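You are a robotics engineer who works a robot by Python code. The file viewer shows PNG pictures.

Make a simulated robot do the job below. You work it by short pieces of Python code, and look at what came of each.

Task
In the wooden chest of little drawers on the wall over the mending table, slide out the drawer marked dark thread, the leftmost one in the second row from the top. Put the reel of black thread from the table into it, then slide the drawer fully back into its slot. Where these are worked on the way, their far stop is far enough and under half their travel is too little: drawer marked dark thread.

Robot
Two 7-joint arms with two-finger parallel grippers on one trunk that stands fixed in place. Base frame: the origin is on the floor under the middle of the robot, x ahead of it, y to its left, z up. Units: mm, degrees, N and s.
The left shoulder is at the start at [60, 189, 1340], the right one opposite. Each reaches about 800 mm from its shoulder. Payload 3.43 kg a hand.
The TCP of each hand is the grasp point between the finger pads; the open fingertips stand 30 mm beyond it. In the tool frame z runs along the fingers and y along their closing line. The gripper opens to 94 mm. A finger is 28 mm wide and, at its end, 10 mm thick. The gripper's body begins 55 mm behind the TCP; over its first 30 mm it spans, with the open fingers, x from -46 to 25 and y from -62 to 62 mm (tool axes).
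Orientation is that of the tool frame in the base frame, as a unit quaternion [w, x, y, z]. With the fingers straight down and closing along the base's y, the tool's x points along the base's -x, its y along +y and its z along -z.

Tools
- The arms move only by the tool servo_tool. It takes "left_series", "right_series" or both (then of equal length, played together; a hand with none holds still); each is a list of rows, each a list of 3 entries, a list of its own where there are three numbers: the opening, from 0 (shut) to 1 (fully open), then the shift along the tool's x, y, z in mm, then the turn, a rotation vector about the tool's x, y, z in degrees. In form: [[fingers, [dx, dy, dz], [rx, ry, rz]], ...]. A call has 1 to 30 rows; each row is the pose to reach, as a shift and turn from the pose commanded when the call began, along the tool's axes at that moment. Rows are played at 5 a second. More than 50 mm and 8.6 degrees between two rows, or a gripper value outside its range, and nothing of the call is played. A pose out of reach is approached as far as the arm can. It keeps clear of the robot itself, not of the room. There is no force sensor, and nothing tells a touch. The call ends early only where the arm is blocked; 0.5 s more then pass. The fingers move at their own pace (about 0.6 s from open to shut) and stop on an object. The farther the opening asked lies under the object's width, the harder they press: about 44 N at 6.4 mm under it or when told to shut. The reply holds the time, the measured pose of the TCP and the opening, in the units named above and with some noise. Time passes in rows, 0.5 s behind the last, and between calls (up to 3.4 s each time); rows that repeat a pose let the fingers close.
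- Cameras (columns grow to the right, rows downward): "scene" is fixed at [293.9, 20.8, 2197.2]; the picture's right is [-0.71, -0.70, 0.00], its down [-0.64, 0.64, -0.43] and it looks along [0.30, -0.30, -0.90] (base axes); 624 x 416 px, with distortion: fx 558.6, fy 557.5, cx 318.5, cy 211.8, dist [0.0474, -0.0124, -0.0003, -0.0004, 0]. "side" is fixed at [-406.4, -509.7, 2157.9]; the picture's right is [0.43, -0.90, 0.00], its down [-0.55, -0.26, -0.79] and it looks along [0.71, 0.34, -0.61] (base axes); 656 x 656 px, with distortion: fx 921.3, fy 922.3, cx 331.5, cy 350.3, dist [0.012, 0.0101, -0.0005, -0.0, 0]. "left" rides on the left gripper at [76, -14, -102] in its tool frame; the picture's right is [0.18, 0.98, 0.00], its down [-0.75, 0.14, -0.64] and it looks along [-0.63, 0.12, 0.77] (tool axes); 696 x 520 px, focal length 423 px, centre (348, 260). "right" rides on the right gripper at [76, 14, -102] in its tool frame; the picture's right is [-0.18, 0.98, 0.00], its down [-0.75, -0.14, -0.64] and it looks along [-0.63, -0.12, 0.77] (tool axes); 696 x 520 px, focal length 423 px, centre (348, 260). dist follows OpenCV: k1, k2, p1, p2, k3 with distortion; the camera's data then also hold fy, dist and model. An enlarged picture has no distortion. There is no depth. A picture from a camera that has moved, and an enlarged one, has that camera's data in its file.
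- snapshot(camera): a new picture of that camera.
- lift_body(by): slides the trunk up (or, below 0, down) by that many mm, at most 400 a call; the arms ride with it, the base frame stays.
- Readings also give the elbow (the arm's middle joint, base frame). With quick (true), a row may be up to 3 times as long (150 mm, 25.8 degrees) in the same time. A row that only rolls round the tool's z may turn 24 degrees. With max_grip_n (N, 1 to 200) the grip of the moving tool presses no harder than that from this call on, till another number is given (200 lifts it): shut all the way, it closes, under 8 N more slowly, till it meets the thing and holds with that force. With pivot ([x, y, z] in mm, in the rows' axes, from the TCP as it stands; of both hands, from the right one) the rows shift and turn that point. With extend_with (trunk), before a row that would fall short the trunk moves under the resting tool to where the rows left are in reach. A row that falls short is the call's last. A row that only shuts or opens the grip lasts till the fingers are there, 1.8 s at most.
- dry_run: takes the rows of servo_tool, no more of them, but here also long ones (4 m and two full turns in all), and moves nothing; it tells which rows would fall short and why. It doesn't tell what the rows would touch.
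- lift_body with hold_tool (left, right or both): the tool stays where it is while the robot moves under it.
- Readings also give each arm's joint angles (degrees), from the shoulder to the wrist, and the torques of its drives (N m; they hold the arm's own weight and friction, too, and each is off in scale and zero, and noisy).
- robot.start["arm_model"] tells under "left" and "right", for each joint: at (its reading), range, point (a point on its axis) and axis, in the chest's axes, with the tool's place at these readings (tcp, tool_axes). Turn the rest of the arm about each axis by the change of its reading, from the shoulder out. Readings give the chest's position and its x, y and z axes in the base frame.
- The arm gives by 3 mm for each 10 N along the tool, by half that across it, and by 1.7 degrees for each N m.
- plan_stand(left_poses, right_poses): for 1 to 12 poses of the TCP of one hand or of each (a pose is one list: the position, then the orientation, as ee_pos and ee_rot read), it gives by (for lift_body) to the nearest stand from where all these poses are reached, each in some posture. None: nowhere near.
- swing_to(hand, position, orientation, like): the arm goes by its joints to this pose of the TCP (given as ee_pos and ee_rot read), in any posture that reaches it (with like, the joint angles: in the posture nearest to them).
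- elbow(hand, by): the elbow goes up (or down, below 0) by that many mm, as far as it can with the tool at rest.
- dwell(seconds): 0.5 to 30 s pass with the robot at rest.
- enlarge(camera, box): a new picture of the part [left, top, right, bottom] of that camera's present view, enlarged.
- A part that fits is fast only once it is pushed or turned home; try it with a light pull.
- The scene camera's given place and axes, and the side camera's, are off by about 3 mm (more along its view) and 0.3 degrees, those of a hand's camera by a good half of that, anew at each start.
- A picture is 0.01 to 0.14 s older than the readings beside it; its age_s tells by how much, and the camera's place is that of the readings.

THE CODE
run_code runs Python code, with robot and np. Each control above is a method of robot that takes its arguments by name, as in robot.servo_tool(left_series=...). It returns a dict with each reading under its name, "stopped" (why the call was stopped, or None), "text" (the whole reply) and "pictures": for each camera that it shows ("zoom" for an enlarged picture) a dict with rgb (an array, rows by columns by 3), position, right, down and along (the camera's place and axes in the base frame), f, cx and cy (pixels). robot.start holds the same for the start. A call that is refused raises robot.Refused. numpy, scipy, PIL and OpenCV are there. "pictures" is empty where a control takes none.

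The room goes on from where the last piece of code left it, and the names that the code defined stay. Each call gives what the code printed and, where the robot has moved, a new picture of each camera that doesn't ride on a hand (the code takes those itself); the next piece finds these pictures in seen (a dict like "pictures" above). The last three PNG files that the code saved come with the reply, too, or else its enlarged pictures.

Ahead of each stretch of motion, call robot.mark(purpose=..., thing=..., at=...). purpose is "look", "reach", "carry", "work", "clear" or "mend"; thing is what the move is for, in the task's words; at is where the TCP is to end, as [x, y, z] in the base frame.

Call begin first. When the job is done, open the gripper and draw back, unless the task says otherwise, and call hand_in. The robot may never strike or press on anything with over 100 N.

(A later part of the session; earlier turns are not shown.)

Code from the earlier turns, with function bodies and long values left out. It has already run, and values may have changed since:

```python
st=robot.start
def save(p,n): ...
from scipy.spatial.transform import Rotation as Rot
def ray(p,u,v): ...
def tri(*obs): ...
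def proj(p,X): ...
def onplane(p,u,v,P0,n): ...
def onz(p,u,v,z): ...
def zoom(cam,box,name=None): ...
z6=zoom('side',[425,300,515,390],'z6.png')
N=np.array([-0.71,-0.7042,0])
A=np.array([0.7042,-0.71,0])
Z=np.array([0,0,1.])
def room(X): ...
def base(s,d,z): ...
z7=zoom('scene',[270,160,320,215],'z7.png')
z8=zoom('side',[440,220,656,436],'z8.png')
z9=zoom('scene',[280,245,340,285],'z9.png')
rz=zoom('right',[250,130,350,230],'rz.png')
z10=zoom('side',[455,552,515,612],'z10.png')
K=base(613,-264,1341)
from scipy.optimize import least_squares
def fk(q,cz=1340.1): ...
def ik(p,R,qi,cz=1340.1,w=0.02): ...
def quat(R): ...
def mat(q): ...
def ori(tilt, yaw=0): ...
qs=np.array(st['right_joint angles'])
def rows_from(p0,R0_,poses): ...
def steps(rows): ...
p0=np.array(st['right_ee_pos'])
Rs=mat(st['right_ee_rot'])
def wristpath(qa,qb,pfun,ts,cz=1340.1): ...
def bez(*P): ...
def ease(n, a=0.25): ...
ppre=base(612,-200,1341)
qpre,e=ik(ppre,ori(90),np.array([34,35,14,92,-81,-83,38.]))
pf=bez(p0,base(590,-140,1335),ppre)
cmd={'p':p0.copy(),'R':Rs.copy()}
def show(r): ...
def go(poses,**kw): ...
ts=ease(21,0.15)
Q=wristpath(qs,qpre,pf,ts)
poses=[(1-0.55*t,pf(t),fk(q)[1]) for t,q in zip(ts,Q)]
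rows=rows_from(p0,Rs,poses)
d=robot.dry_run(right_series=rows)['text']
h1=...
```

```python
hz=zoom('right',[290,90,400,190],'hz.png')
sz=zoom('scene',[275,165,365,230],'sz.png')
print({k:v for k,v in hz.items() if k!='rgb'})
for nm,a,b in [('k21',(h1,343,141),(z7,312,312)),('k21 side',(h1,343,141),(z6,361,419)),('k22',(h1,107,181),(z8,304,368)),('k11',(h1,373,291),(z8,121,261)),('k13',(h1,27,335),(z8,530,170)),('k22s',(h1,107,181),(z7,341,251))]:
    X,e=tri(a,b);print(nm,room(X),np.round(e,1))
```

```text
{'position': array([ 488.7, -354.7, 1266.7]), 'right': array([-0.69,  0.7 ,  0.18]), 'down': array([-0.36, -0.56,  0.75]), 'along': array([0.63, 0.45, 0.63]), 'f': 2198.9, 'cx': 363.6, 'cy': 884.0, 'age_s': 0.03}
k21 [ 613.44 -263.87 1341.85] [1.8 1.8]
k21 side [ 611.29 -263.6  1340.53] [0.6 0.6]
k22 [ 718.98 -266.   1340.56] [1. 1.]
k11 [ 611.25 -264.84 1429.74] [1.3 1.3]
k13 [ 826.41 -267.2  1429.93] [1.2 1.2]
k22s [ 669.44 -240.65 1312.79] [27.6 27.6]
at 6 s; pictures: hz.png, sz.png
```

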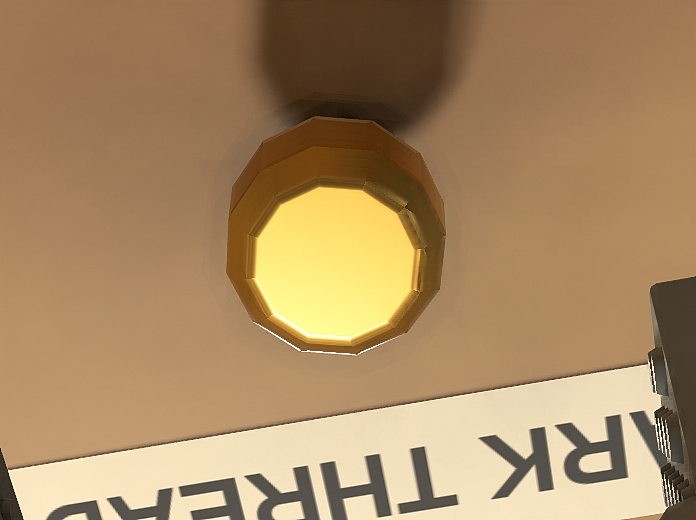

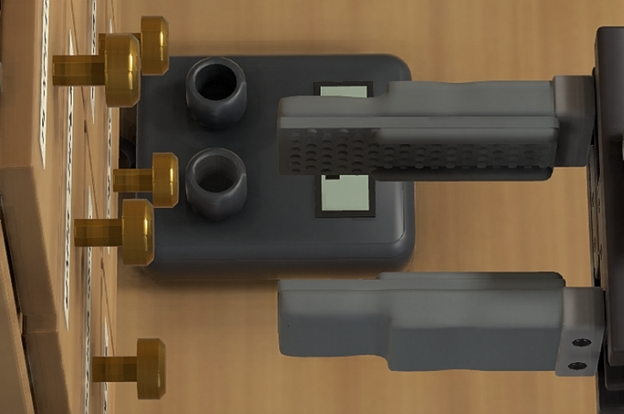

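```python
print('tip gap by scene',125/sz['f']*((K-sz['position'])@sz['along']))
print([room(onz(h1,u,v,zz)) for u,v,zz in [(343,141,1341),(107,181,1341),(373,291,1431),(27,335,1431)]])
def line(pa,pb,Ra,Rb,ga,gb,n,a=0.25):
    rv=Rot.from_matrix(Ra.T@Rb).as_rotvec()
    return [(ga+(gb-ga)*t,pa+(pb-pa)*t,Ra@Rot.from_rotvec(rv*t).as_matrix()) for t in ease(n,a)]
RH=ori(90)
pk=base(613.5,-250,1339.7)
robot.mark(purpose='reach',thing='knob of the drawer marked dark thread',at=[float(x) for x in pk])
r=go(line(cmd['p'],pk,cmd['R'],RH,0.45,0.38,5)+[(0,pk,RH)],max_grip_n=25)
hg=robot.snapshot(camera='right')['pictures']['right'];save(hg,'hg.png')
sg=zoom('scene',[275,165,365,230],'sg.png')
```

```text
tip gap by scene 33.555684216265654
[array([ 611.86, -264.12, 1341.  ]), array([ 720.6 , -266.45, 1341.  ]), array([ 612.56, -265.34, 1431.  ]), array([ 829.09, -267.7 , 1431.  ])]
stopped None t 8.4 room [ 611.47 -251.13 1340.6 ] cmd [ 613.5 -250.  1339.7] w 17.5 rot err [-0.13 -0.22 -0.09]
 q [27.9, 46.5, 2.2, 92.2, -76.4, -79.4, 37.7] tq [0.64, -15.79, -13.24, -3.39, 1.04, -0.36, 0.06] chest [1.3, -0.9, 1341.6]
at 8 s; pictures: scene, side, hg.png, sg.png
```

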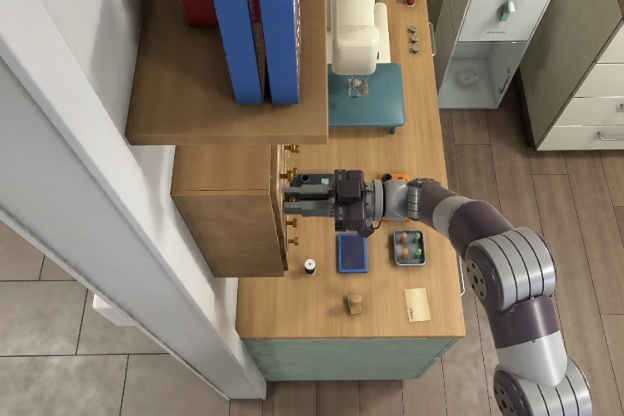

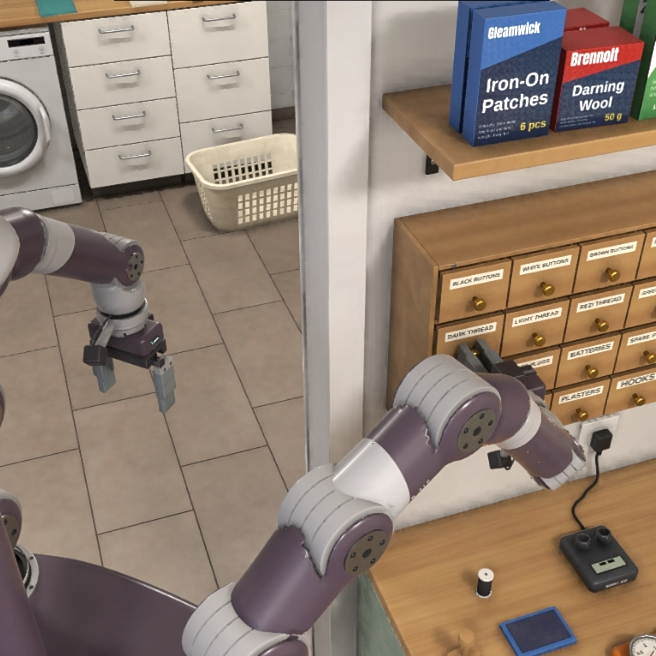

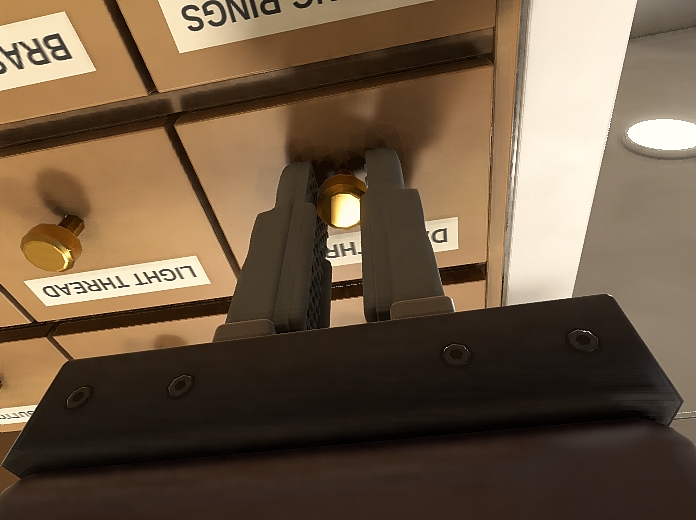

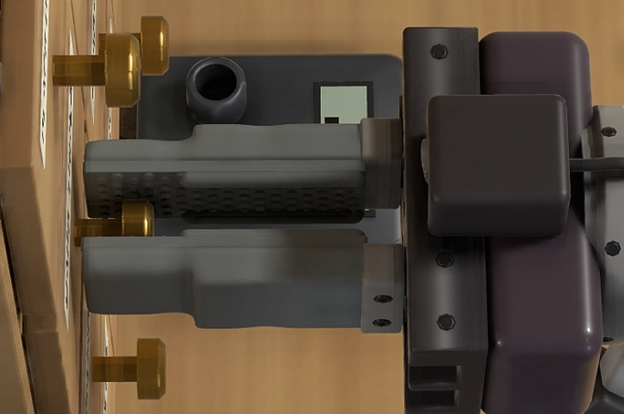

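```python
NP=N+0.01*A;NP/=np.linalg.norm(NP)
p1=pk+70*NP
robot.mark(purpose='work',thing='drawer marked dark thread',at=[float(x) for x in p1])
r=go(line(cmd['p'],p1,RH,RH,0,0,9))
hp=robot.snapshot(camera='right')['pictures']['right'];save(hp,'hp.png')
sp=zoom('scene',[255,155,375,240],'sp.png')
dp=zoom('side',[425,300,545,420],'dp.png')
```

```text
stopped None t 10.6 room [ 609.99 -180.34 1342.4 ] cmd [ 614.2 -180.  1339.7] w 17.5 rot err [-0.46 -0.3  -0.12]
 q [36.7, 43.8, 3.8, 95.7, -83.3, -85.3, 36.4] tq [1.43, -13.92, -11.11, -2.63, 0.68, -0.1, 0.0] chest [1.3, -0.6, 1341.7]
at 11 s; pictures: scene, side, hp.png, sp.png, dp.png
```

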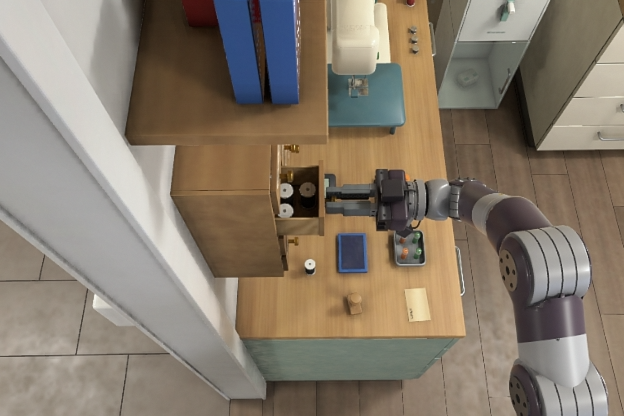

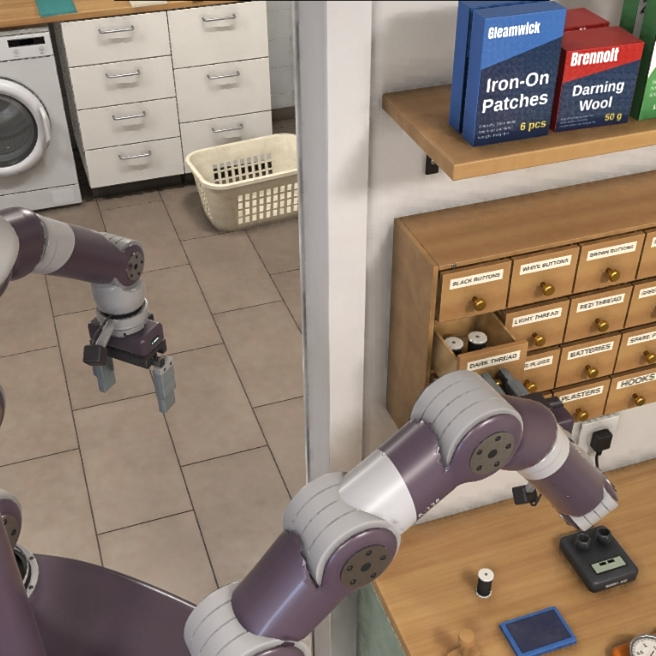

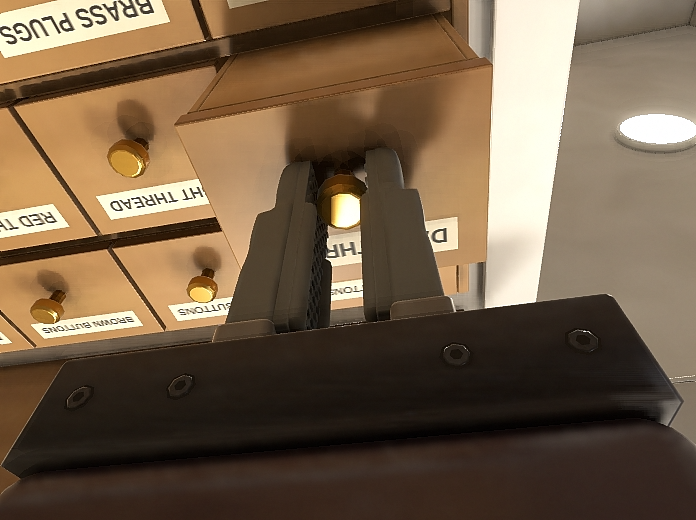

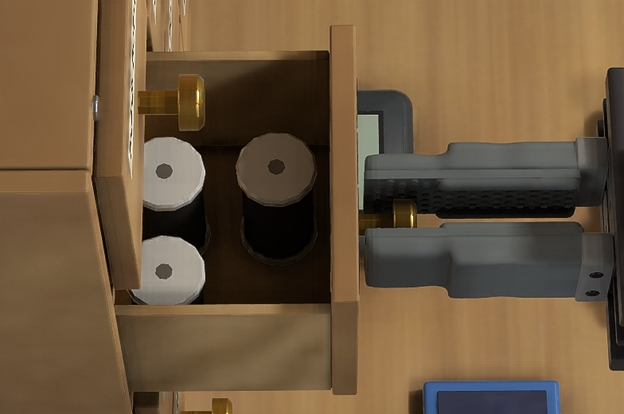

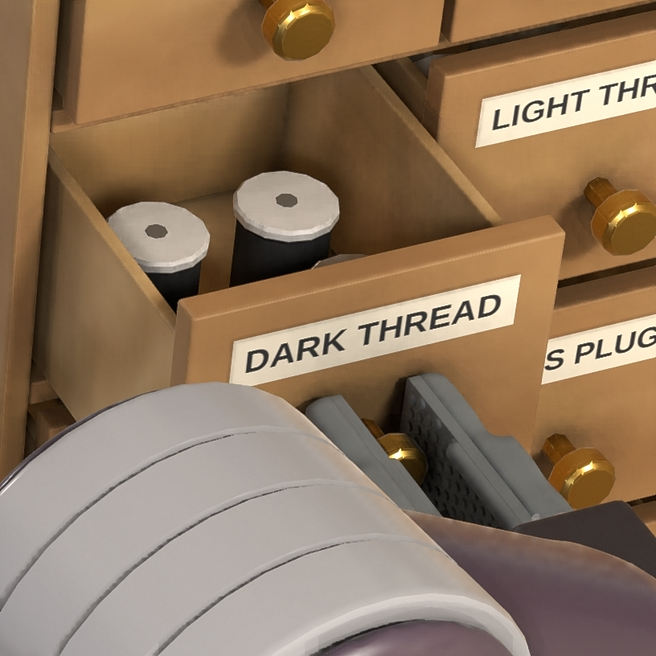

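```python
for nm,a,b in [('reel back-left',(dp,156,231),(sp,164,271)),('reel back-right',(dp,287,200),(sp,164,171)),('front top left outer',(dp,190,303),(sp,357,306)),('front top right outer',(dp,564,231),(sp,354,27)),('front top left inner',(dp,177,296),(sp,332,304)),('front top right inner',(dp,550,215),(sp,331,26)),('right side top/front',(dp,492,225),(sp,329,55))]:
    X,e=tri(a,b);print(nm,room(X),np.round(e,1))
for zz in (1360,1363,1366):
    print(zz,[room(onz(sp,u,v,zz)) for u,v in [(164,271),(164,171),(276,166)]])
for zz in (1378,1382):
    print('side tops',zz,[room(onz(sp,u,v,zz)) for u,v in [(120,305),(120,314),(328,304),(328,313),(150,52),(150,60),(328,51),(328,59)]])
    print('  by side cam',[room(onz(dp,u,v,zz)) for u,v in [(52,160),(62,156),(175,318),(360,68),(372,65),(486,226),(500,222)]])
for s_ in (653,656):
    print('back corner',s_,[room(onplane(dp,u,v,base(s_,0,0),A)) for u,v in [(292,88),(288,165)]])
dp2=zoom('side',[432,312,502,372],'dp2.png')
sp2=zoom('scene',[272,160,332,240],'sp2.png')
```

```text
reel back-left [ 585.11 -279.48 1363.98] [2.1 2.1]
reel back-right [ 623.32 -280.46 1363.95] [2.1 2.1]
front top left outer [ 559.56 -214.28 1394.37] [0.8 0.8]
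front top right outer [ 665.11 -214.98 1390.45] [2.1 2.1]
front top left inner [ 561.14 -222.51 1390.52] [1.6 1.6]
front top right inner [ 665.72 -222.88 1389.8 ] [2.2 2.2]
right side top/front [ 651.58 -223.8  1390.68] [4.2 4.2]
1360 [array([ 589.3 , -279.52, 1360.  ]), array([ 627.71, -280.52, 1360.  ]), array([ 629.66, -241.67, 1360.  ])]
1363 [array([ 587.88, -279.32, 1363.  ]), array([ 626.15, -280.31, 1363.  ]), array([ 628.1 , -241.61, 1363.  ])]
1366 [array([ 586.46, -279.12, 1366.  ]), array([ 624.59, -280.11, 1366.  ]), array([ 626.53, -241.54, 1366.  ])]
side tops 1378 [array([ 568.28, -292.58, 1378.  ]), array([ 565.01, -292.47, 1378.  ]), array([ 568.65, -223.6 , 1378.  ]), array([ 565.37, -223.6 , 1378.  ]), array([ 664.83, -285.35, 1378.  ]), array([ 661.64, -285.26, 1378.  ]), array([ 665.23, -223.61, 1378.  ]), array([ 662.04, -223.61, 1378.  ])]
  by side cam [array([ 561.23, -299.  , 1378.  ]), array([ 564.41, -299.74, 1378.  ]), array([ 562.85, -228.23, 1378.  ]), array([ 655.73, -309.64, 1378.  ]), array([ 659.39, -309.82, 1378.  ]), array([ 654.25, -236.5 , 1378.  ]), array([ 658.44, -236.82, 1378.  ])]
side tops 1382 [array([ 566.45, -292.24, 1382.  ]), array([ 563.19, -292.14, 1382.  ]), array([ 566.81, -223.6 , 1382.  ]), array([ 563.55, -223.6 , 1382.  ]), array([ 662.52, -285.04, 1382.  ]), array([ 659.35, -284.96, 1382.  ]), array([ 662.92, -223.61, 1382.  ]), array([ 659.75, -223.61, 1382.  ])]
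  by side cam [array([ 558.74, -294.14, 1382.  ]), array([ 561.9 , -294.88, 1382.  ]), array([ 560.35, -223.74, 1382.  ]), array([ 652.76, -304.73, 1382.  ]), array([ 656.39, -304.91, 1382.  ]), array([ 651.28, -231.96, 1382.  ]), array([ 655.45, -232.29, 1382.  ])]
back corner 653 [array([ 653.  , -338.92, 1352.23]), array([ 653.  , -336.1 , 1327.96])]
back corner 656 [array([ 656.  , -344.05, 1348.04]), array([ 656.  , -341.22, 1323.65])]
at 11 s; pictures: dp2.png, sp2.png
```

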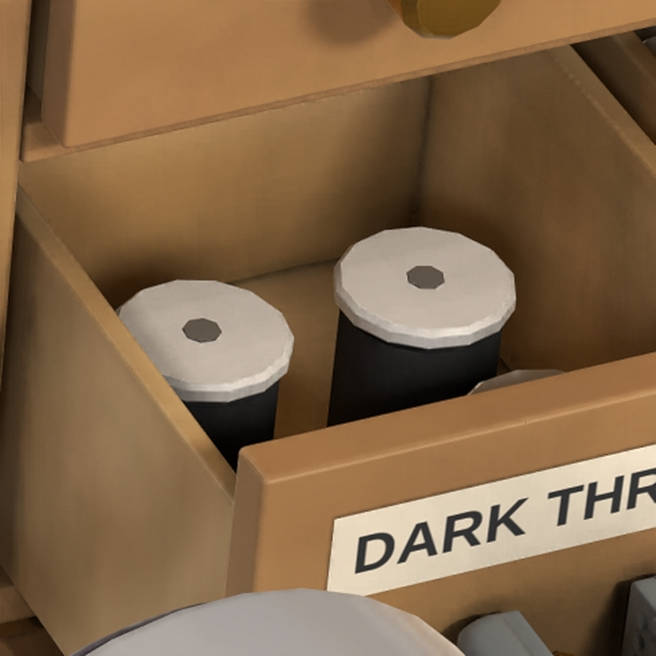

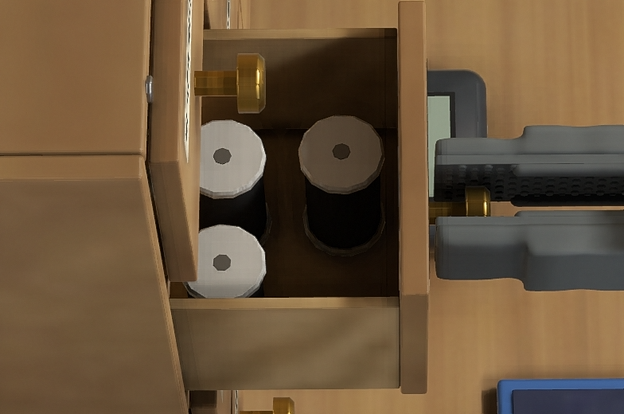

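```python
p2=p1+25*N
robot.mark(purpose='work',thing='drawer marked dark thread',at=[float(x) for x in p2])
r=go(line(cmd['p'],p2,RH,RH,0,0,5),max_grip_n=18)
hp3=robot.snapshot(camera='right')['pictures']['right'];save(hp3,'hp3.png')
dp3=zoom('side',[432,312,522,392],'dp3.png')
sp3=zoom('scene',[272,160,352,240],'sp3.png')
```

```text
stopped None t 11.9 room [ 611.3  -155.67 1341.4 ] cmd [ 614.2 -155.  1339.7] w 17.6 rot err [-0.21 -0.26 -0.02]
 q [39.9, 43.1, 4.2, 96.6, -85.6, -87.1, 35.9] tq [1.15, -15.19, -12.0, -2.75, 1.01, -0.21, 0.03] chest [1.5, -0.8, 1341.6]
at 12 s; pictures: scene, side, hp3.png, dp3.png, sp3.png
```

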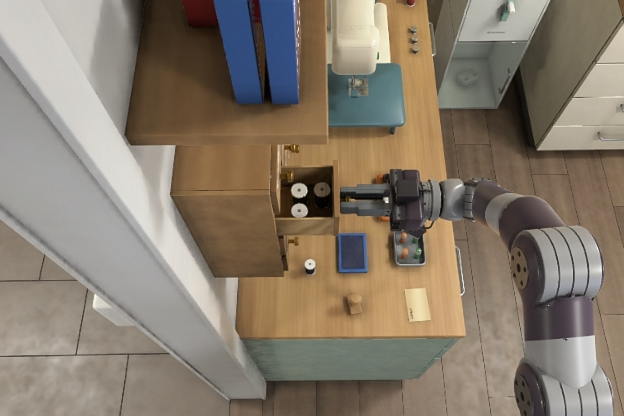

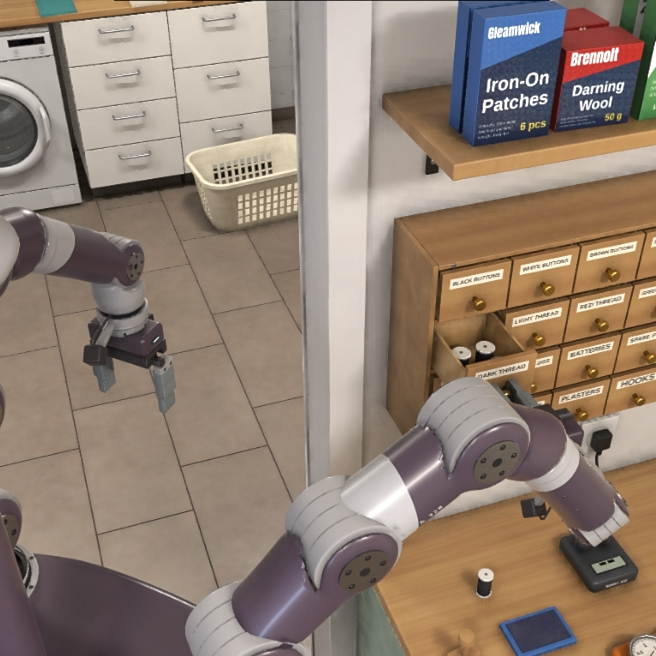

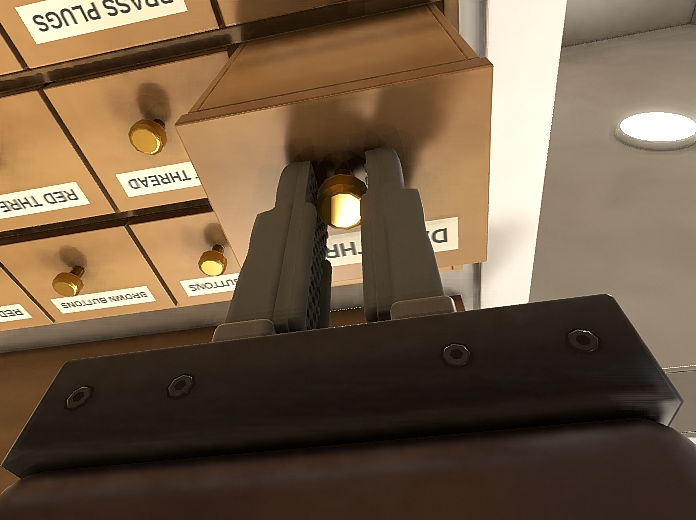

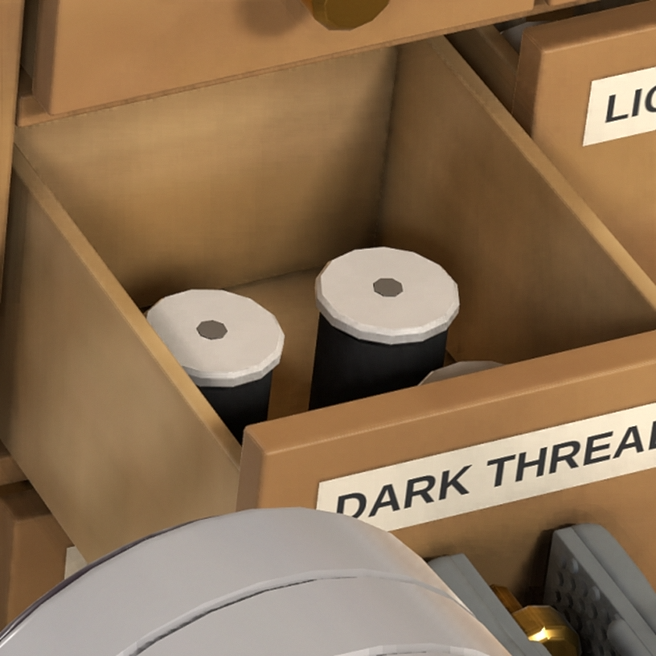

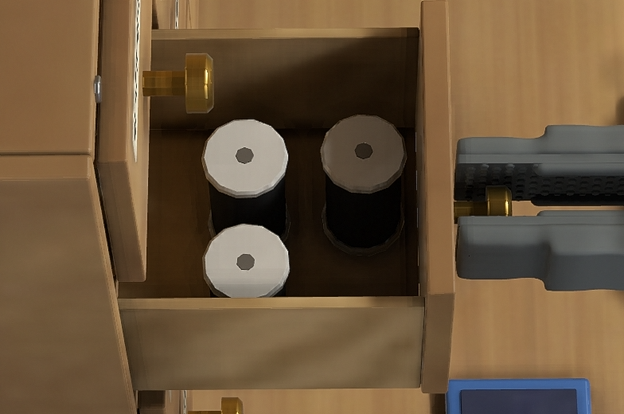

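```python
robot.mark(purpose='clear',thing='knob of the drawer marked dark thread',at=[float(x) for x in p2])
r=go([(0.45,p2,RH)])
hp4=robot.snapshot(camera='right')['pictures']['right'];save(hp4,'hp4.png')
sp4=zoom('scene',[272,160,352,240],'sp4.png')
TH=22;RT=ori(TH)
pa=base(677,-120,1260)
pf=bez(p2,p2+75*N,base(650,-105,1320),pa)
ts=ease(14,0.2)
poses=[(0.45+0.07*t,pf(t),ori(90-(90-TH)*max(0,(t-0.06)/0.94))) for t in ts]
rows=rows_from(cmd['p'],cmd['R'],poses);print(steps(rows).max(0))
q=np.array(r['right_joint angles'])
for g,P,R in poses:
    q,e=ik(P,R,q);print(room(P),room(P+30*R[:,2]-14*R[:,0]),room(P-55*R[:,2]-50*R[:,0]),q,round(e,1))
print(robot.dry_run(right_series=rows)['text'])
for P in (base(677,-240,920),base(677,-240,875)):
    print(ik(P,RT,q,1040))
for cz in (1340,1400):
  for P in (base(595,-200,1475),base(595,-217,1470),base(595,-217,1398)):
    print(cz,ik(P,RT,q,cz))
```

```text
stopped None t 12.7 room [ 612.86 -154.54 1340.9 ] cmd [ 614.2 -155.  1339.7] w 42.7 rot err [-0.31 -0.21  0.09]
 q [40.0, 43.1, 4.2, 96.6, -85.7, -87.1, 36.0] tq [-0.13, -14.53, -11.8, -2.71, 0.6, -0.67, 0.02] chest [1.8, -1.7, 1341.1]
[14.92  6.01]
[ 614.28 -149.08 1339.66] [ 614.28 -179.08 1353.66] [ 614.28  -94.08 1389.66] [ 40.66  43.92   3.9   95.48 -86.33 -87.27  36.61] 0.0
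[ 614.94 -138.1  1339.27] [ 614.94 -168.51 1352.34] [ 614.94  -84.66 1390.93] [ 42.08  43.29   3.61  95.66 -88.57 -86.69  37.44] 0.0
[ 617.   -125.22 1337.95] [ 617.   -156.84 1347.76] [ 617.    -77.49 1394.93] [ 43.53  41.55   2.46  95.66 -93.76 -82.98  40.67] 0.0
[ 620.24 -115.73 1335.66] [ 620.24 -148.2  1342.11] [ 620.24  -74.23 1397.33] [ 44.25  40.36   1.22  95.02 -98.87 -79.36  44.34] 0.0
[ 624.5  -109.24 1332.35] [ 624.5  -142.21 1335.36] [ 624.5   -74.43 1398.03] [  44.29   39.68   -0.05   93.87 -104.03  -75.85   48.4 ] 0.0
[ 629.63 -105.37 1327.94] [ 629.63 -138.47 1327.48] [ 629.63  -77.63 1396.9 ] [  43.74   39.49   -1.32   92.29 -109.35  -72.51   52.87] 0.0
[ 635.47 -103.75 1322.35] [ 635.47 -136.62 1318.42] [ 635.47  -83.39 1393.84] [  42.67   39.78   -2.54   90.33 -114.95  -69.41   57.75] 0.0
[ 641.88 -104.   1315.52] [ 641.88 -136.28 1308.17] [ 641.88  -91.24 1388.75] [  41.17   40.54   -3.71   88.02 -120.9   -66.64   63.07] 0.0
[ 648.68 -105.73 1307.37] [ 648.68 -137.06 1296.68] [ 648.68 -100.72 1381.53] [  39.33   41.79   -4.8    85.36 -127.26  -64.32   68.81] 0.0
[ 655.74 -108.57 1297.84] [ 655.74 -138.61 1283.92] [ 655.74 -111.35 1372.12] [  37.24   43.52   -5.82   82.35 -134.03  -62.58   74.92] 0.0
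[ 662.9  -112.14 1286.85] [ 662.9  -140.56 1269.86] [ 662.9  -122.69 1360.43] [  34.98   45.74   -6.74   78.99 -141.11  -61.53   81.29] 0.0
[ 670.01 -116.06 1274.33] [ 670.01 -142.54 1254.46] [ 670.01 -134.26 1346.4 ] [  32.64   48.46   -7.57   75.24 -148.39  -61.27   87.72] 0.0
[ 674.77 -118.75 1264.83] [ 674.77 -143.73 1243.1 ] [ 674.77 -142.09 1335.4 ] [  31.02   50.61   -8.1    72.44 -153.39  -61.57   92.07] 0.0
[ 677. -120. 1260.] [ 677.   -144.22 1237.43] [ 677.   -145.76 1329.73] [  30.25   51.73   -8.34   71.04 -155.77  -61.86   94.11] 0.0
every row is in reach
(array([  18.36,   66.09,  -10.5 ,   53.53, -157.84,  -62.38,  107.96]), np.float64(0.009040635303757054))
(array([  18.36,   68.74,   -8.84,   55.01, -156.53,  -57.03,  105.35]), np.float64(0.007271097518802553))
1340 (array([  18.19,   44.07,  -17.77,   53.14, -160.51,  -90.13,  118.87]), np.float64(0.013046876241120269))
1340 (array([  16.38,   46.15,  -17.57,   50.16, -160.85,  -90.21,  120.79]), np.float64(0.015857494201381085))
1340 (array([  16.38,   40.94,  -14.1 ,   70.09, -159.94,  -73.05,  114.63]), np.float64(0.003681629516216445))
1400 (array([  18.19,   39.53,  -14.8 ,   69.93, -159.87,  -75.8 ,  113.69]), np.float64(0.003679798646483004))
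1400 (array([  16.38,   41.4 ,  -14.83,   67.77, -160.19,  -75.49,  115.55]), np.float64(0.0043541950669077414))
1400 (array([  16.38,   40.26,  -10.27,   78.67, -158.21,  -62.1 ,  110.11]), np.float64(0.0032196380235740042))
at 13 s; pictures: scene, side, hp4.png, sp4.png
```

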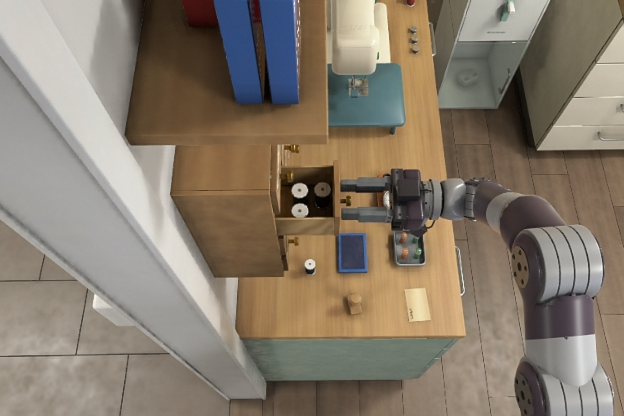

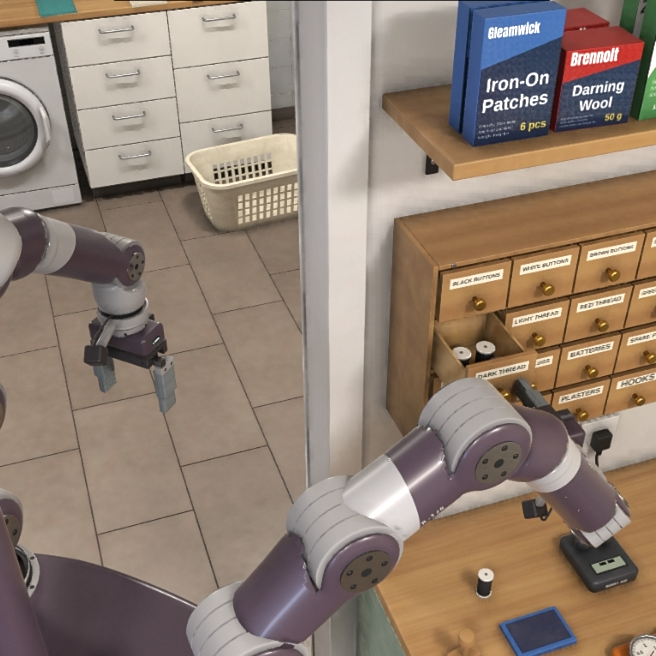

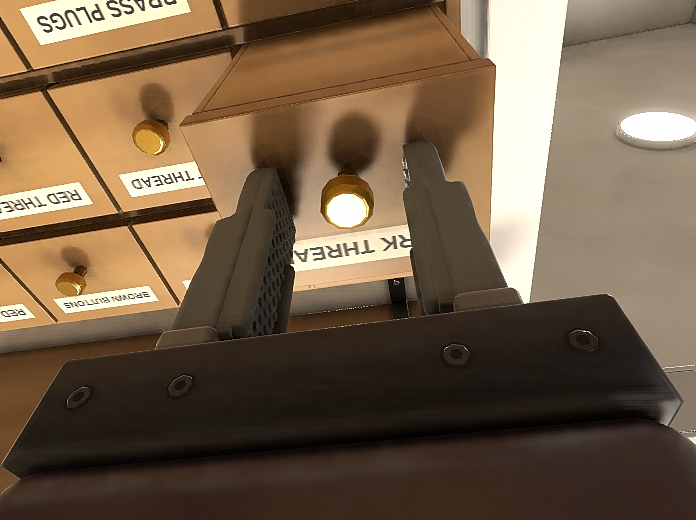

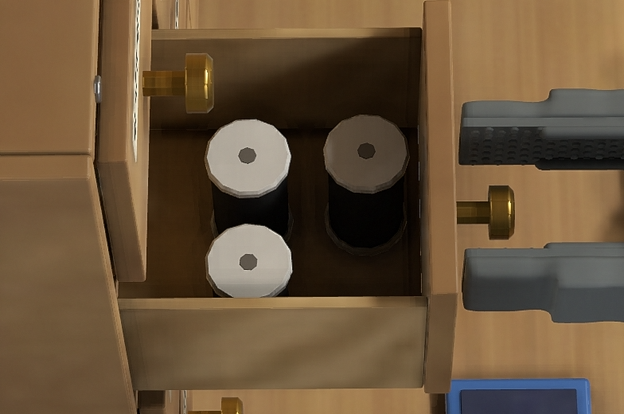

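```python
pa=base(677,-115,1262)
pf=bez(p2,p2+70*N,base(650,-105,1320),pa)
ts=ease(12,0.2)
poses=[(0.45+0.05*t,pf(t),ori(90-(90-TH)*max(0,(t-0.06)/0.94))) for t in ts]
rows=rows_from(cmd['p'],cmd['R'],poses);print(steps(rows).max(0))
robot.mark(purpose='reach',thing='reel of black thread',at=[float(x) for x in base(677,-240,875)])
r=go(poses)
if r['stopped'] is None:
    zb=r['right_ee_pos'][2]
    r=robot.lift_body(by=-300);cmd['p']=cmd['p']-300*Z;show(r)
    h2=robot.snapshot(camera='right')['pictures']['right'];save(h2,'h2.png')
    print(proj(h2,base(677,-245,851)))
```

```text
[16.2   7.05]
stopped None t 15.5 room [ 675.11 -114.21 1262.8 ] cmd [ 677. -115. 1262.] w 46.9 rot err [ 0.04 -0.29 -0.17]
 q [31.1, 49.5, -7.3, 73.1, -155.1, -61.2, 92.5] tq [-0.12, -17.1, -12.87, -3.34, 0.39, 0.12, -0.05] chest [3.3, -0.5, 1341.5]
stopped None t 19.7 room [ 676.02 -115.27  964.2 ] cmd [ 677. -115.  962.] w 46.9 rot err [ 0.12  0.11 -0.18]
 q [30.8, 49.1, -6.7, 72.3, -155.8, -61.5, 93.3] tq [-0.03, -17.29, -13.45, -3.68, 0.29, -0.01, 0.04] chest [2.8, -0.9, 1040.2]
[367.27 196.41]
at 20 s; pictures: scene, side, h2.png
```

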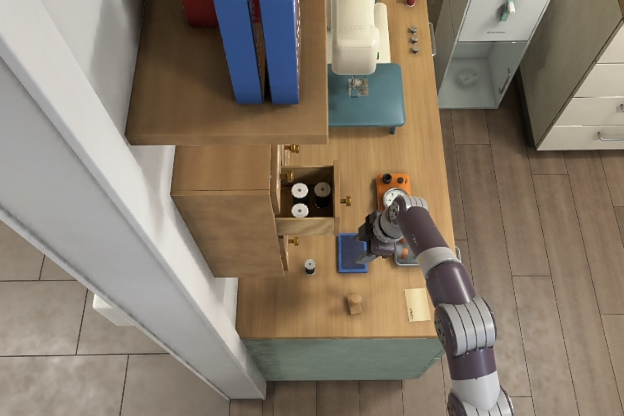

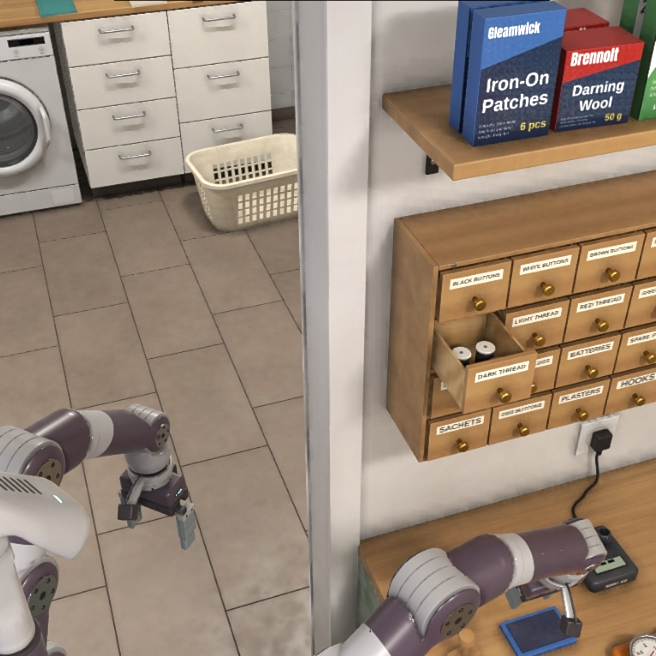

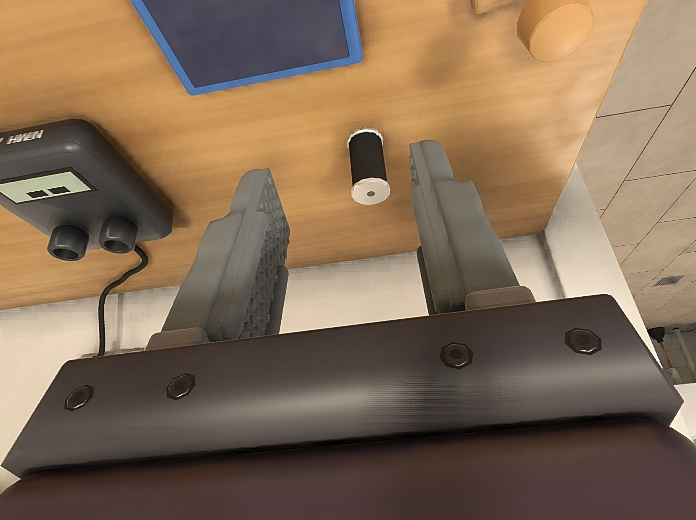

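```python
h2z=zoom('right',[320,115,420,215],'h2z.png')
def darkspot(p,u,v,rad):
    g=p['rgb'].astype(float).mean(2);u=int(round(u));v=int(round(v))
    w=g[v-rad:v+rad+1,u-rad:u+rad+1];th=(np.percentile(w,90)+w.min())/2
    from scipy import ndimage
    lab,n=ndimage.label(w<th)
    best=min(range(1,n+1),key=lambda i:np.hypot(*(np.array(ndimage.center_of_mass(lab==i))-rad)) if (lab==i).sum()>20 else 1e9)
    c=ndimage.center_of_mass(lab==best);return u-rad+c[1],v-rad+c[0]
uv=proj(h2z,onz(h2,371,193,851));c2=darkspot(h2z,*uv,28);print(c2)
for obs in [((h2z,*c2),(z10,340,242)),((h2z,*c2),(z9,310,196)),((h2z,*c2),(rz,363,368)),((h2z,*c2),(z10,340,242),(z9,310,196),(rz,363,368))]:
    X,e=tri(*obs);print(room(X),np.round(e,1))
```

```text
(np.float64(352.1712962962963), np.float64(410.04398148148147))
[ 675.23 -245.9   849.78] [1.3 1.3]
[ 676.99 -244.82  850.85] [3. 3.]
[ 674.37 -242.59  851.29] [0.3 0.3]
[ 676.2  -244.53  851.  ] [2.2 1.5 3.7 2. ]
at 20 s; pictures: h2z.png
```

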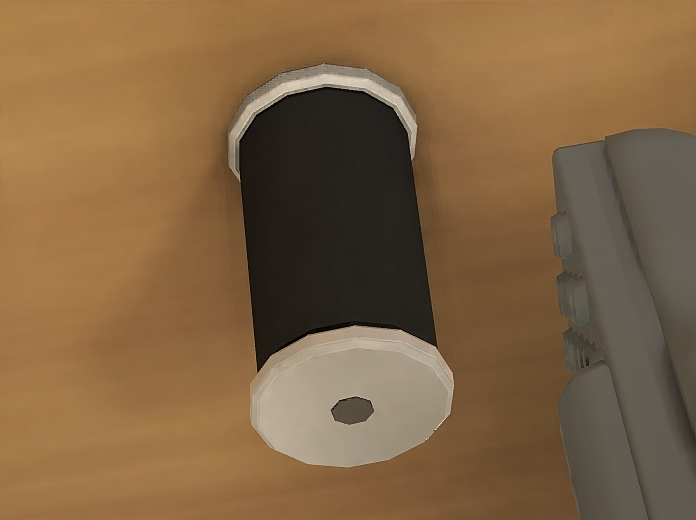

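```python
pb=base(675.5,-234,898)
pf=bez(cmd['p'],base(676,-215,935),pb)
poses=[(0.5,pf(t),RT) for t in ease(8,0.3)]
robot.mark(purpose='reach',thing='reel of black thread',at=[float(x) for x in base(675,-239.5,875)])
r=go(poses)
h3=robot.snapshot(camera='right')['pictures']['right'];save(h3,'h3.png')
uv=proj(h3,base(674.5,-244.3,850.7));print(uv)
h3z=zoom('right',[uv[0]-90,uv[1]-70,uv[0]+90,uv[1]+70],'h3z.png')
s3z=zoom('side',[440,520,540,620],'s3z.png')
```

```text
stopped None t 22.1 room [ 675.68 -233.5   901.  ] cmd [ 675.5 -234.   898. ] w 46.9 rot err [ 0.12  0.11 -0.18]
 q [18.9, 63.3, -6.8, 57.9, -156.8, -57.6, 105.1] tq [0.27, -18.83, -14.08, -3.52, 0.33, 0.14, -0.04] chest [2.1, -0.9, 1040.1]
[345.15 143.29]
at 22 s; pictures: scene, side, h3.png, h3z.png, s3z.png
```

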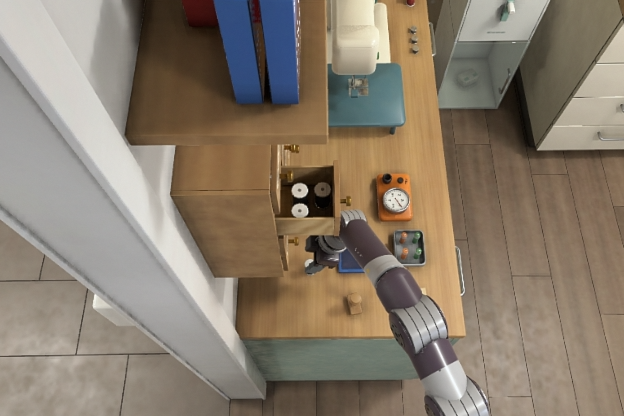

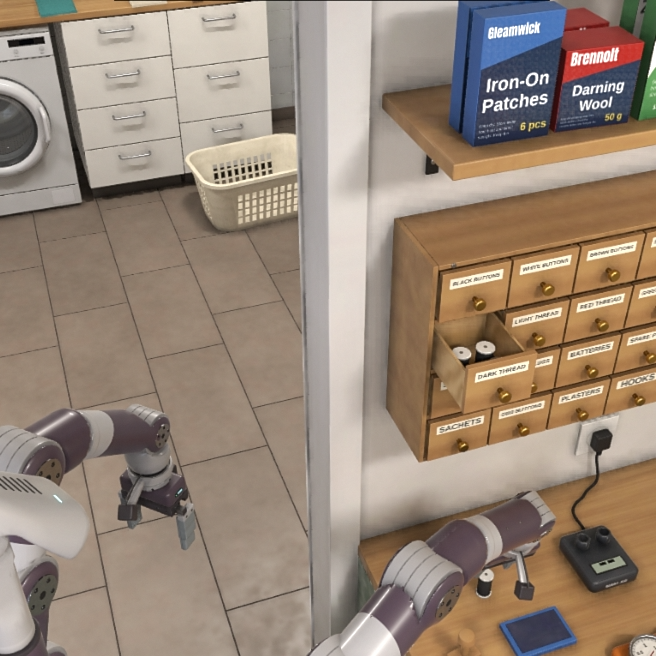

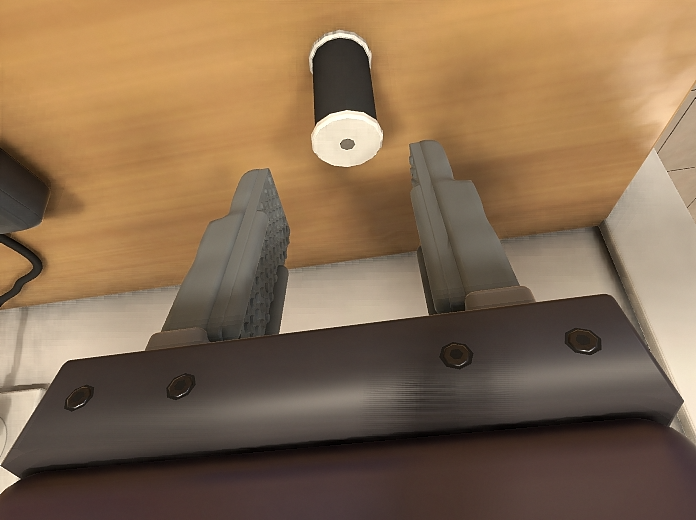

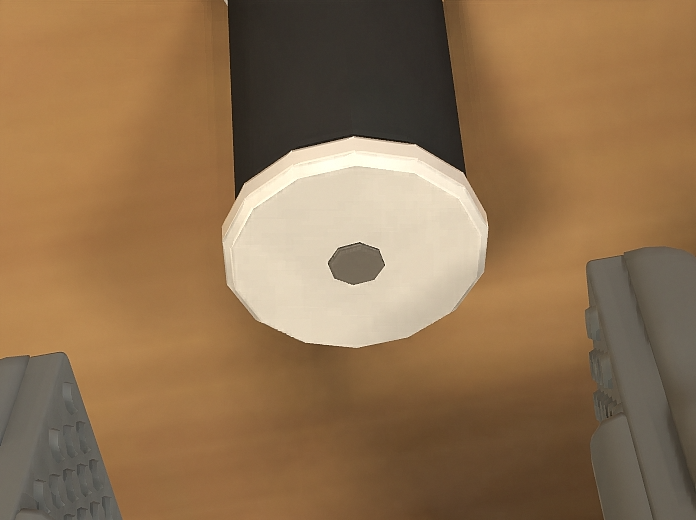

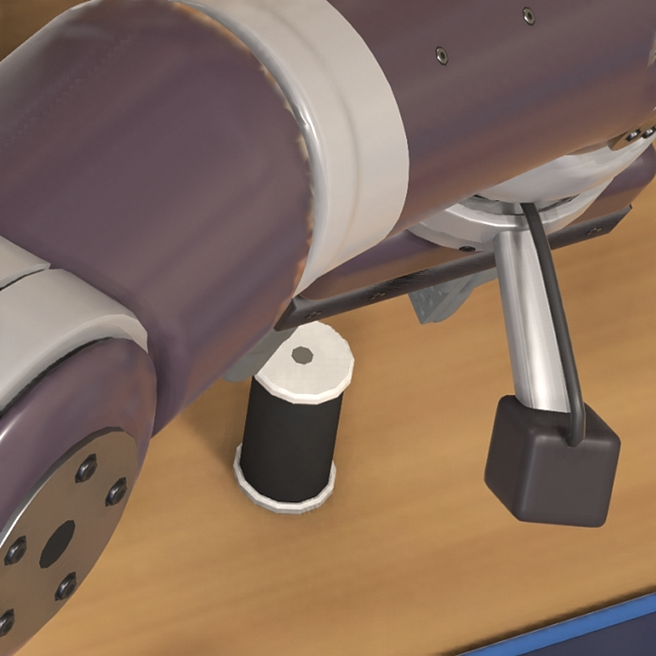

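```python
c3=darkspot(h3z,356,264,45);print(c3)
for obs in [((h3z,*c3),(h2z,*c2)),((h3z,*c3),(z10,340,242)),((h3z,*c3),(z9,310,196)),((h3z,*c3),(rz,363,368))]:
    X,e=tri(*obs);print(room(X),np.round(e,1))
pm=np.array(r['right_ee_pos']);Rm=mat(r['right_ee_rot'])
def tool(X): return Rm.T@(X-pm)
print('cam',tool(h3z['position']))
for zt in (26,28,30):
    print(zt,[tool(onplane(h3z,u,v,pm+zt*Rm[:,2],Rm[:,2])) for u,v in [(587,262),(65,352),(690,250)]])
for zz in (849,851,853):
    a=onz(h3z,222,258,zz-1.5);b=onz(h3z,488,228,zz-1.5);print(zz,'dia',np.linalg.norm(a-b),room(onz(h3z,*c3,zz)))
# finger corners seen by the side camera
for nm,a,b in [('right finger corner',(s3z,424,323),(h3z,65,352))]:
    X,e=tri(a,b);print(nm,room(X),tool(X),e)
print(proj(s3z,pm+Rm@np.array([14,-24,30])),proj(s3z,pm+Rm@np.array([14,24,30])),proj(s3z,pm+Rm@np.array([14,33,30])),proj(s3z,base(674.5,-244.3,850.7)))
```

```text
(np.float64(356.072695035461), np.float64(263.5543735224586))
[ 674.64 -252.28  843.75] [0.1 0.1]
[ 674.14 -243.78  853.04] [1. 1.]
[ 676.38 -244.75  852.58] [3. 3.]
[ 673.45 -242.21  853.38] [0. 0.]
cam [  76.67   15.28 -101.34]
26 [array([15.76, 23.75, 26.  ]), array([ 15.88, -22.95,  26.  ]), array([15.22, 32.51, 26.  ])]
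28 [array([14.81, 23.88, 28.  ]), array([ 14.93, -23.55,  28.  ]), array([14.25, 32.78, 28.  ])]
30 [array([13.85, 24.01, 30.  ]), array([ 13.97, -24.15,  30.  ]), array([13.29, 33.05, 30.  ])]
849 dia 27.853763070859088 [ 673.97 -246.79  849.  ]
851 dia 27.38523888127352 [ 673.74 -244.7   851.  ]
853 dia 26.9167146916881 [ 673.51 -242.62  853.  ]
right finger corner [ 701.19 -231.75  869.18] [ 13.57 -25.41  28.93] [1.6451802841023788, 1.6451802841023937]
[413.8  331.45] [251.06 380.17] [220.26 389.39] [300.08 362.51]
at 22 s; pictures: none, as the robot has not moved
```

```python
pg=base(673.5,-239.9,871.8)
robot.mark(purpose='reach',thing='reel of black thread',at=[float(x) for x in pg])
r=go(line(cmd['p'],pg,RT,RT,0.5,0.40,4)+[(0.40,pg,RT),(0,pg,RT)],max_grip_n=15)
h4=robot.snapshot(camera='right')['pictures']['right'];save(h4,'h4.png')
h4z=zoom('right',[260,90,420,240],'h4z.png')
s4z=zoom('side',[450,540,530,620],'s4z.png')
```

```text
stopped None t 24.9 room [ 673.75 -237.81  873.6 ] cmd [ 673.5 -239.9  871.8] w 26.3 rot err [-0.02 -0.09 -0.05]
 q [18.4, 65.3, -5.5, 57.5, -155.6, -54.8, 103.9] tq [-0.16, -18.15, -14.47, -3.51, 0.23, 0.07, 0.05] chest [2.0, -0.9, 1040.1]
at 25 s; pictures: scene, side, h4.png, h4z.png, s4z.png
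```

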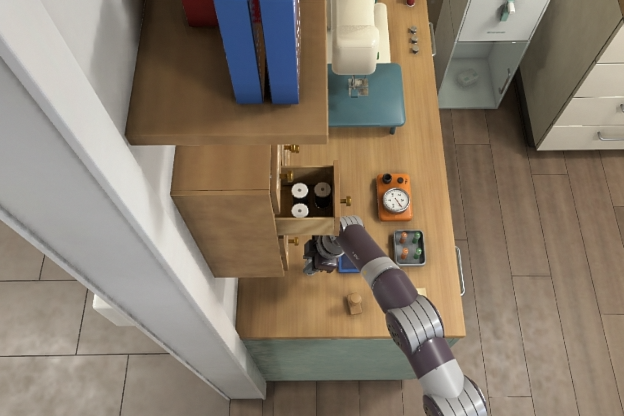

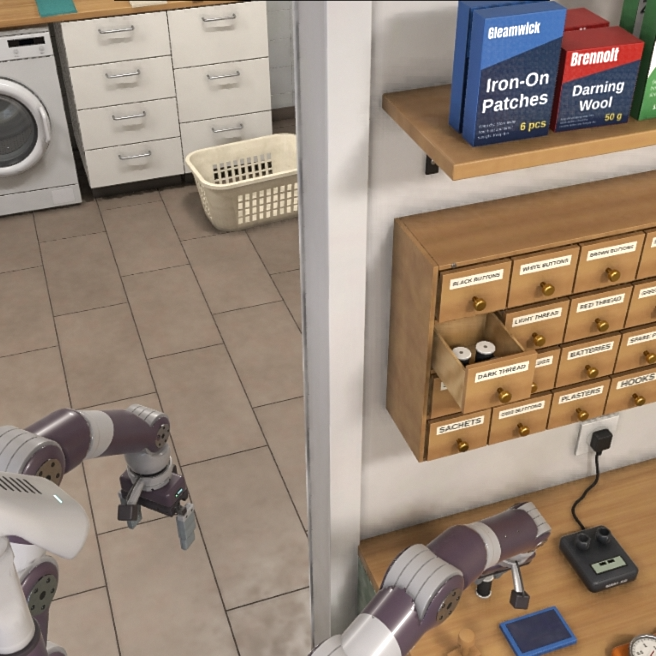

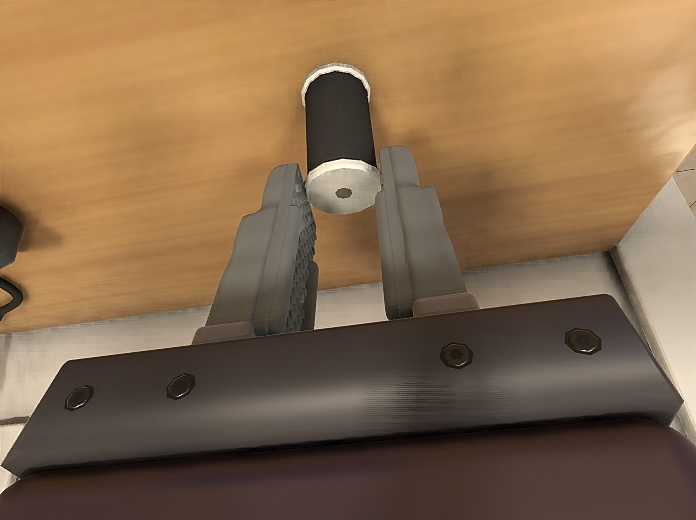

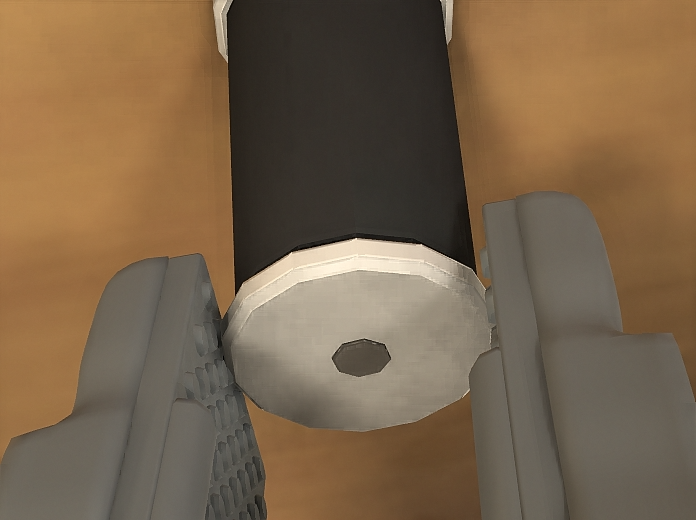

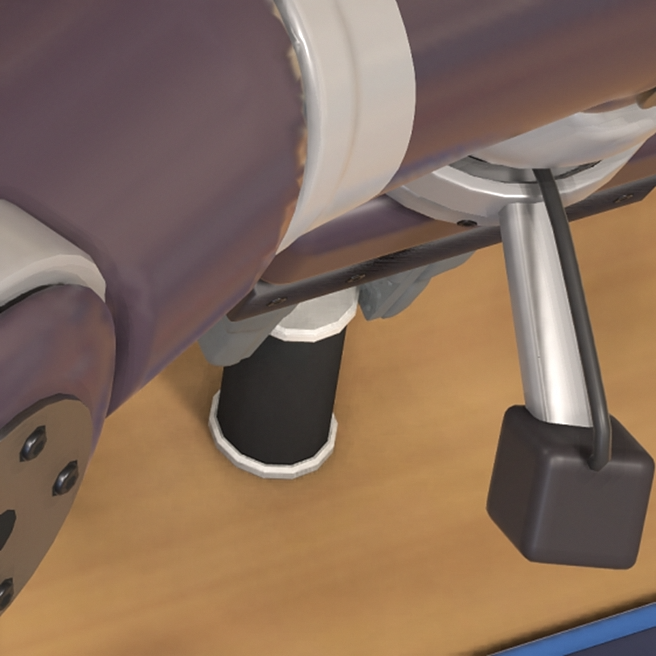

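```python
pm4=np.array(r['right_ee_pos']);Rm4=mat(r['right_ee_rot'])
c4=darkspot(h4z,361,357,45);X=onz(h4z,*c4,851);print('reel top',room(X),'tool',Rm4.T@(X-pm4))
pc=base(610,-108,1112)
pf=bez(cmd['p'],base(673.5,-240,940),base(655,-105,930),pc)
poses=[(0,pf(t),RT) for t in ease(14,0.3)]
rows=rows_from(cmd['p'],cmd['R'],poses);print(steps(rows).max(0))
q=np.array(r['right_joint angles'])
for g,P,R in poses:
    q,e=ik(P,R,q,1040);print(room(P),q,round(e,1))
d=robot.dry_run(right_series=rows)['text'];print(d)
if 'every row is in reach' in d:
    robot.mark(purpose='carry',thing='reel of black thread',at=[float(x) for x in base(595,-215,1398)])
    r=go(poses)
    h5=robot.snapshot(camera='right')['pictures']['right'];save(h5,'h5.png')
    h5z=zoom('right',[260,90,420,240],'h5z.png')
    print(c4,darkspot(h5z,361,357,45))
```

```text
reel top [ 673.76 -243.22  851.  ] tool [ 3.48 -0.01 22.98]
[35.31  0.  ]
[ 673.47 -239.67  876.66] [  18.23   66.44   -6.24   55.47 -156.35  -56.29  105.12] 0.0
[ 673.22 -238.    885.15] [  18.37   65.54   -6.46   55.89 -156.51  -56.98  105.32] 0.0
[ 672.42 -232.92  896.31] [  18.8    63.85   -6.55   57.19 -156.59  -57.58  105.12] 0.0
[ 670.53 -222.21  909.39] [  19.71   61.08   -6.34   59.87 -156.46  -57.81  104.17] 0.0
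[ 667.62 -207.73  921.87] [  20.97   57.82   -5.93   63.29 -156.18  -57.73  102.66] 0.0
[ 663.66 -190.88  934.75] [  22.45   54.32   -5.49   66.99 -155.88  -57.69  100.9 ] 0.0
[ 658.62 -172.86  949.23] [  24.07   50.68   -5.16   70.65 -155.67  -57.97   99.16] 0.0
[ 652.47 -154.92  966.52] [  25.72   47.01   -5.08   73.99 -155.62  -58.81   97.71] 0.0
[ 645.18 -138.28  987.84] [  27.25   43.35   -5.38   76.77 -155.82  -60.45   96.8 ] 0.0
[ 636.69 -124.16 1014.41] [  28.54   39.82   -6.16   78.69 -156.28  -63.12   96.68] 0.0
[ 627.16 -113.94 1046.83] [  29.4    36.63   -7.51   79.33 -156.96  -67.02   97.57] 0.0
[ 619.12 -109.33 1076.27] [  29.68   34.62   -8.98   78.58 -157.57  -71.02   99.06] 0.0
[ 613.25 -108.02 1099.  ] [  29.64   33.59  -10.24   77.23 -158.    -74.37  100.54] 0.0
[ 610. -108. 1112.] [  29.53   33.21  -11.     76.15 -158.22  -76.39  101.5 ] 0.0
every row is in reach
stopped None t 28.1 room [ 608.03 -107.78 1111.8 ] cmd [ 610. -108. 1112.] w 26.4 rot err [-0.06  0.02 -0.04]
 q [29.6, 31.2, -9.1, 76.8, -158.0, -75.9, 101.1] tq [0.09, -13.17, -11.56, -3.78, 0.42, 0.11, -0.06] chest [1.6, -1.0, 1040.1]
(np.float64(361.2391441157961), np.float64(357.58464443045943)) (np.float64(361.4269736842105), np.float64(357.95394736842104))
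at 28 s; pictures: scene, side, h5.png, h5z.png
```

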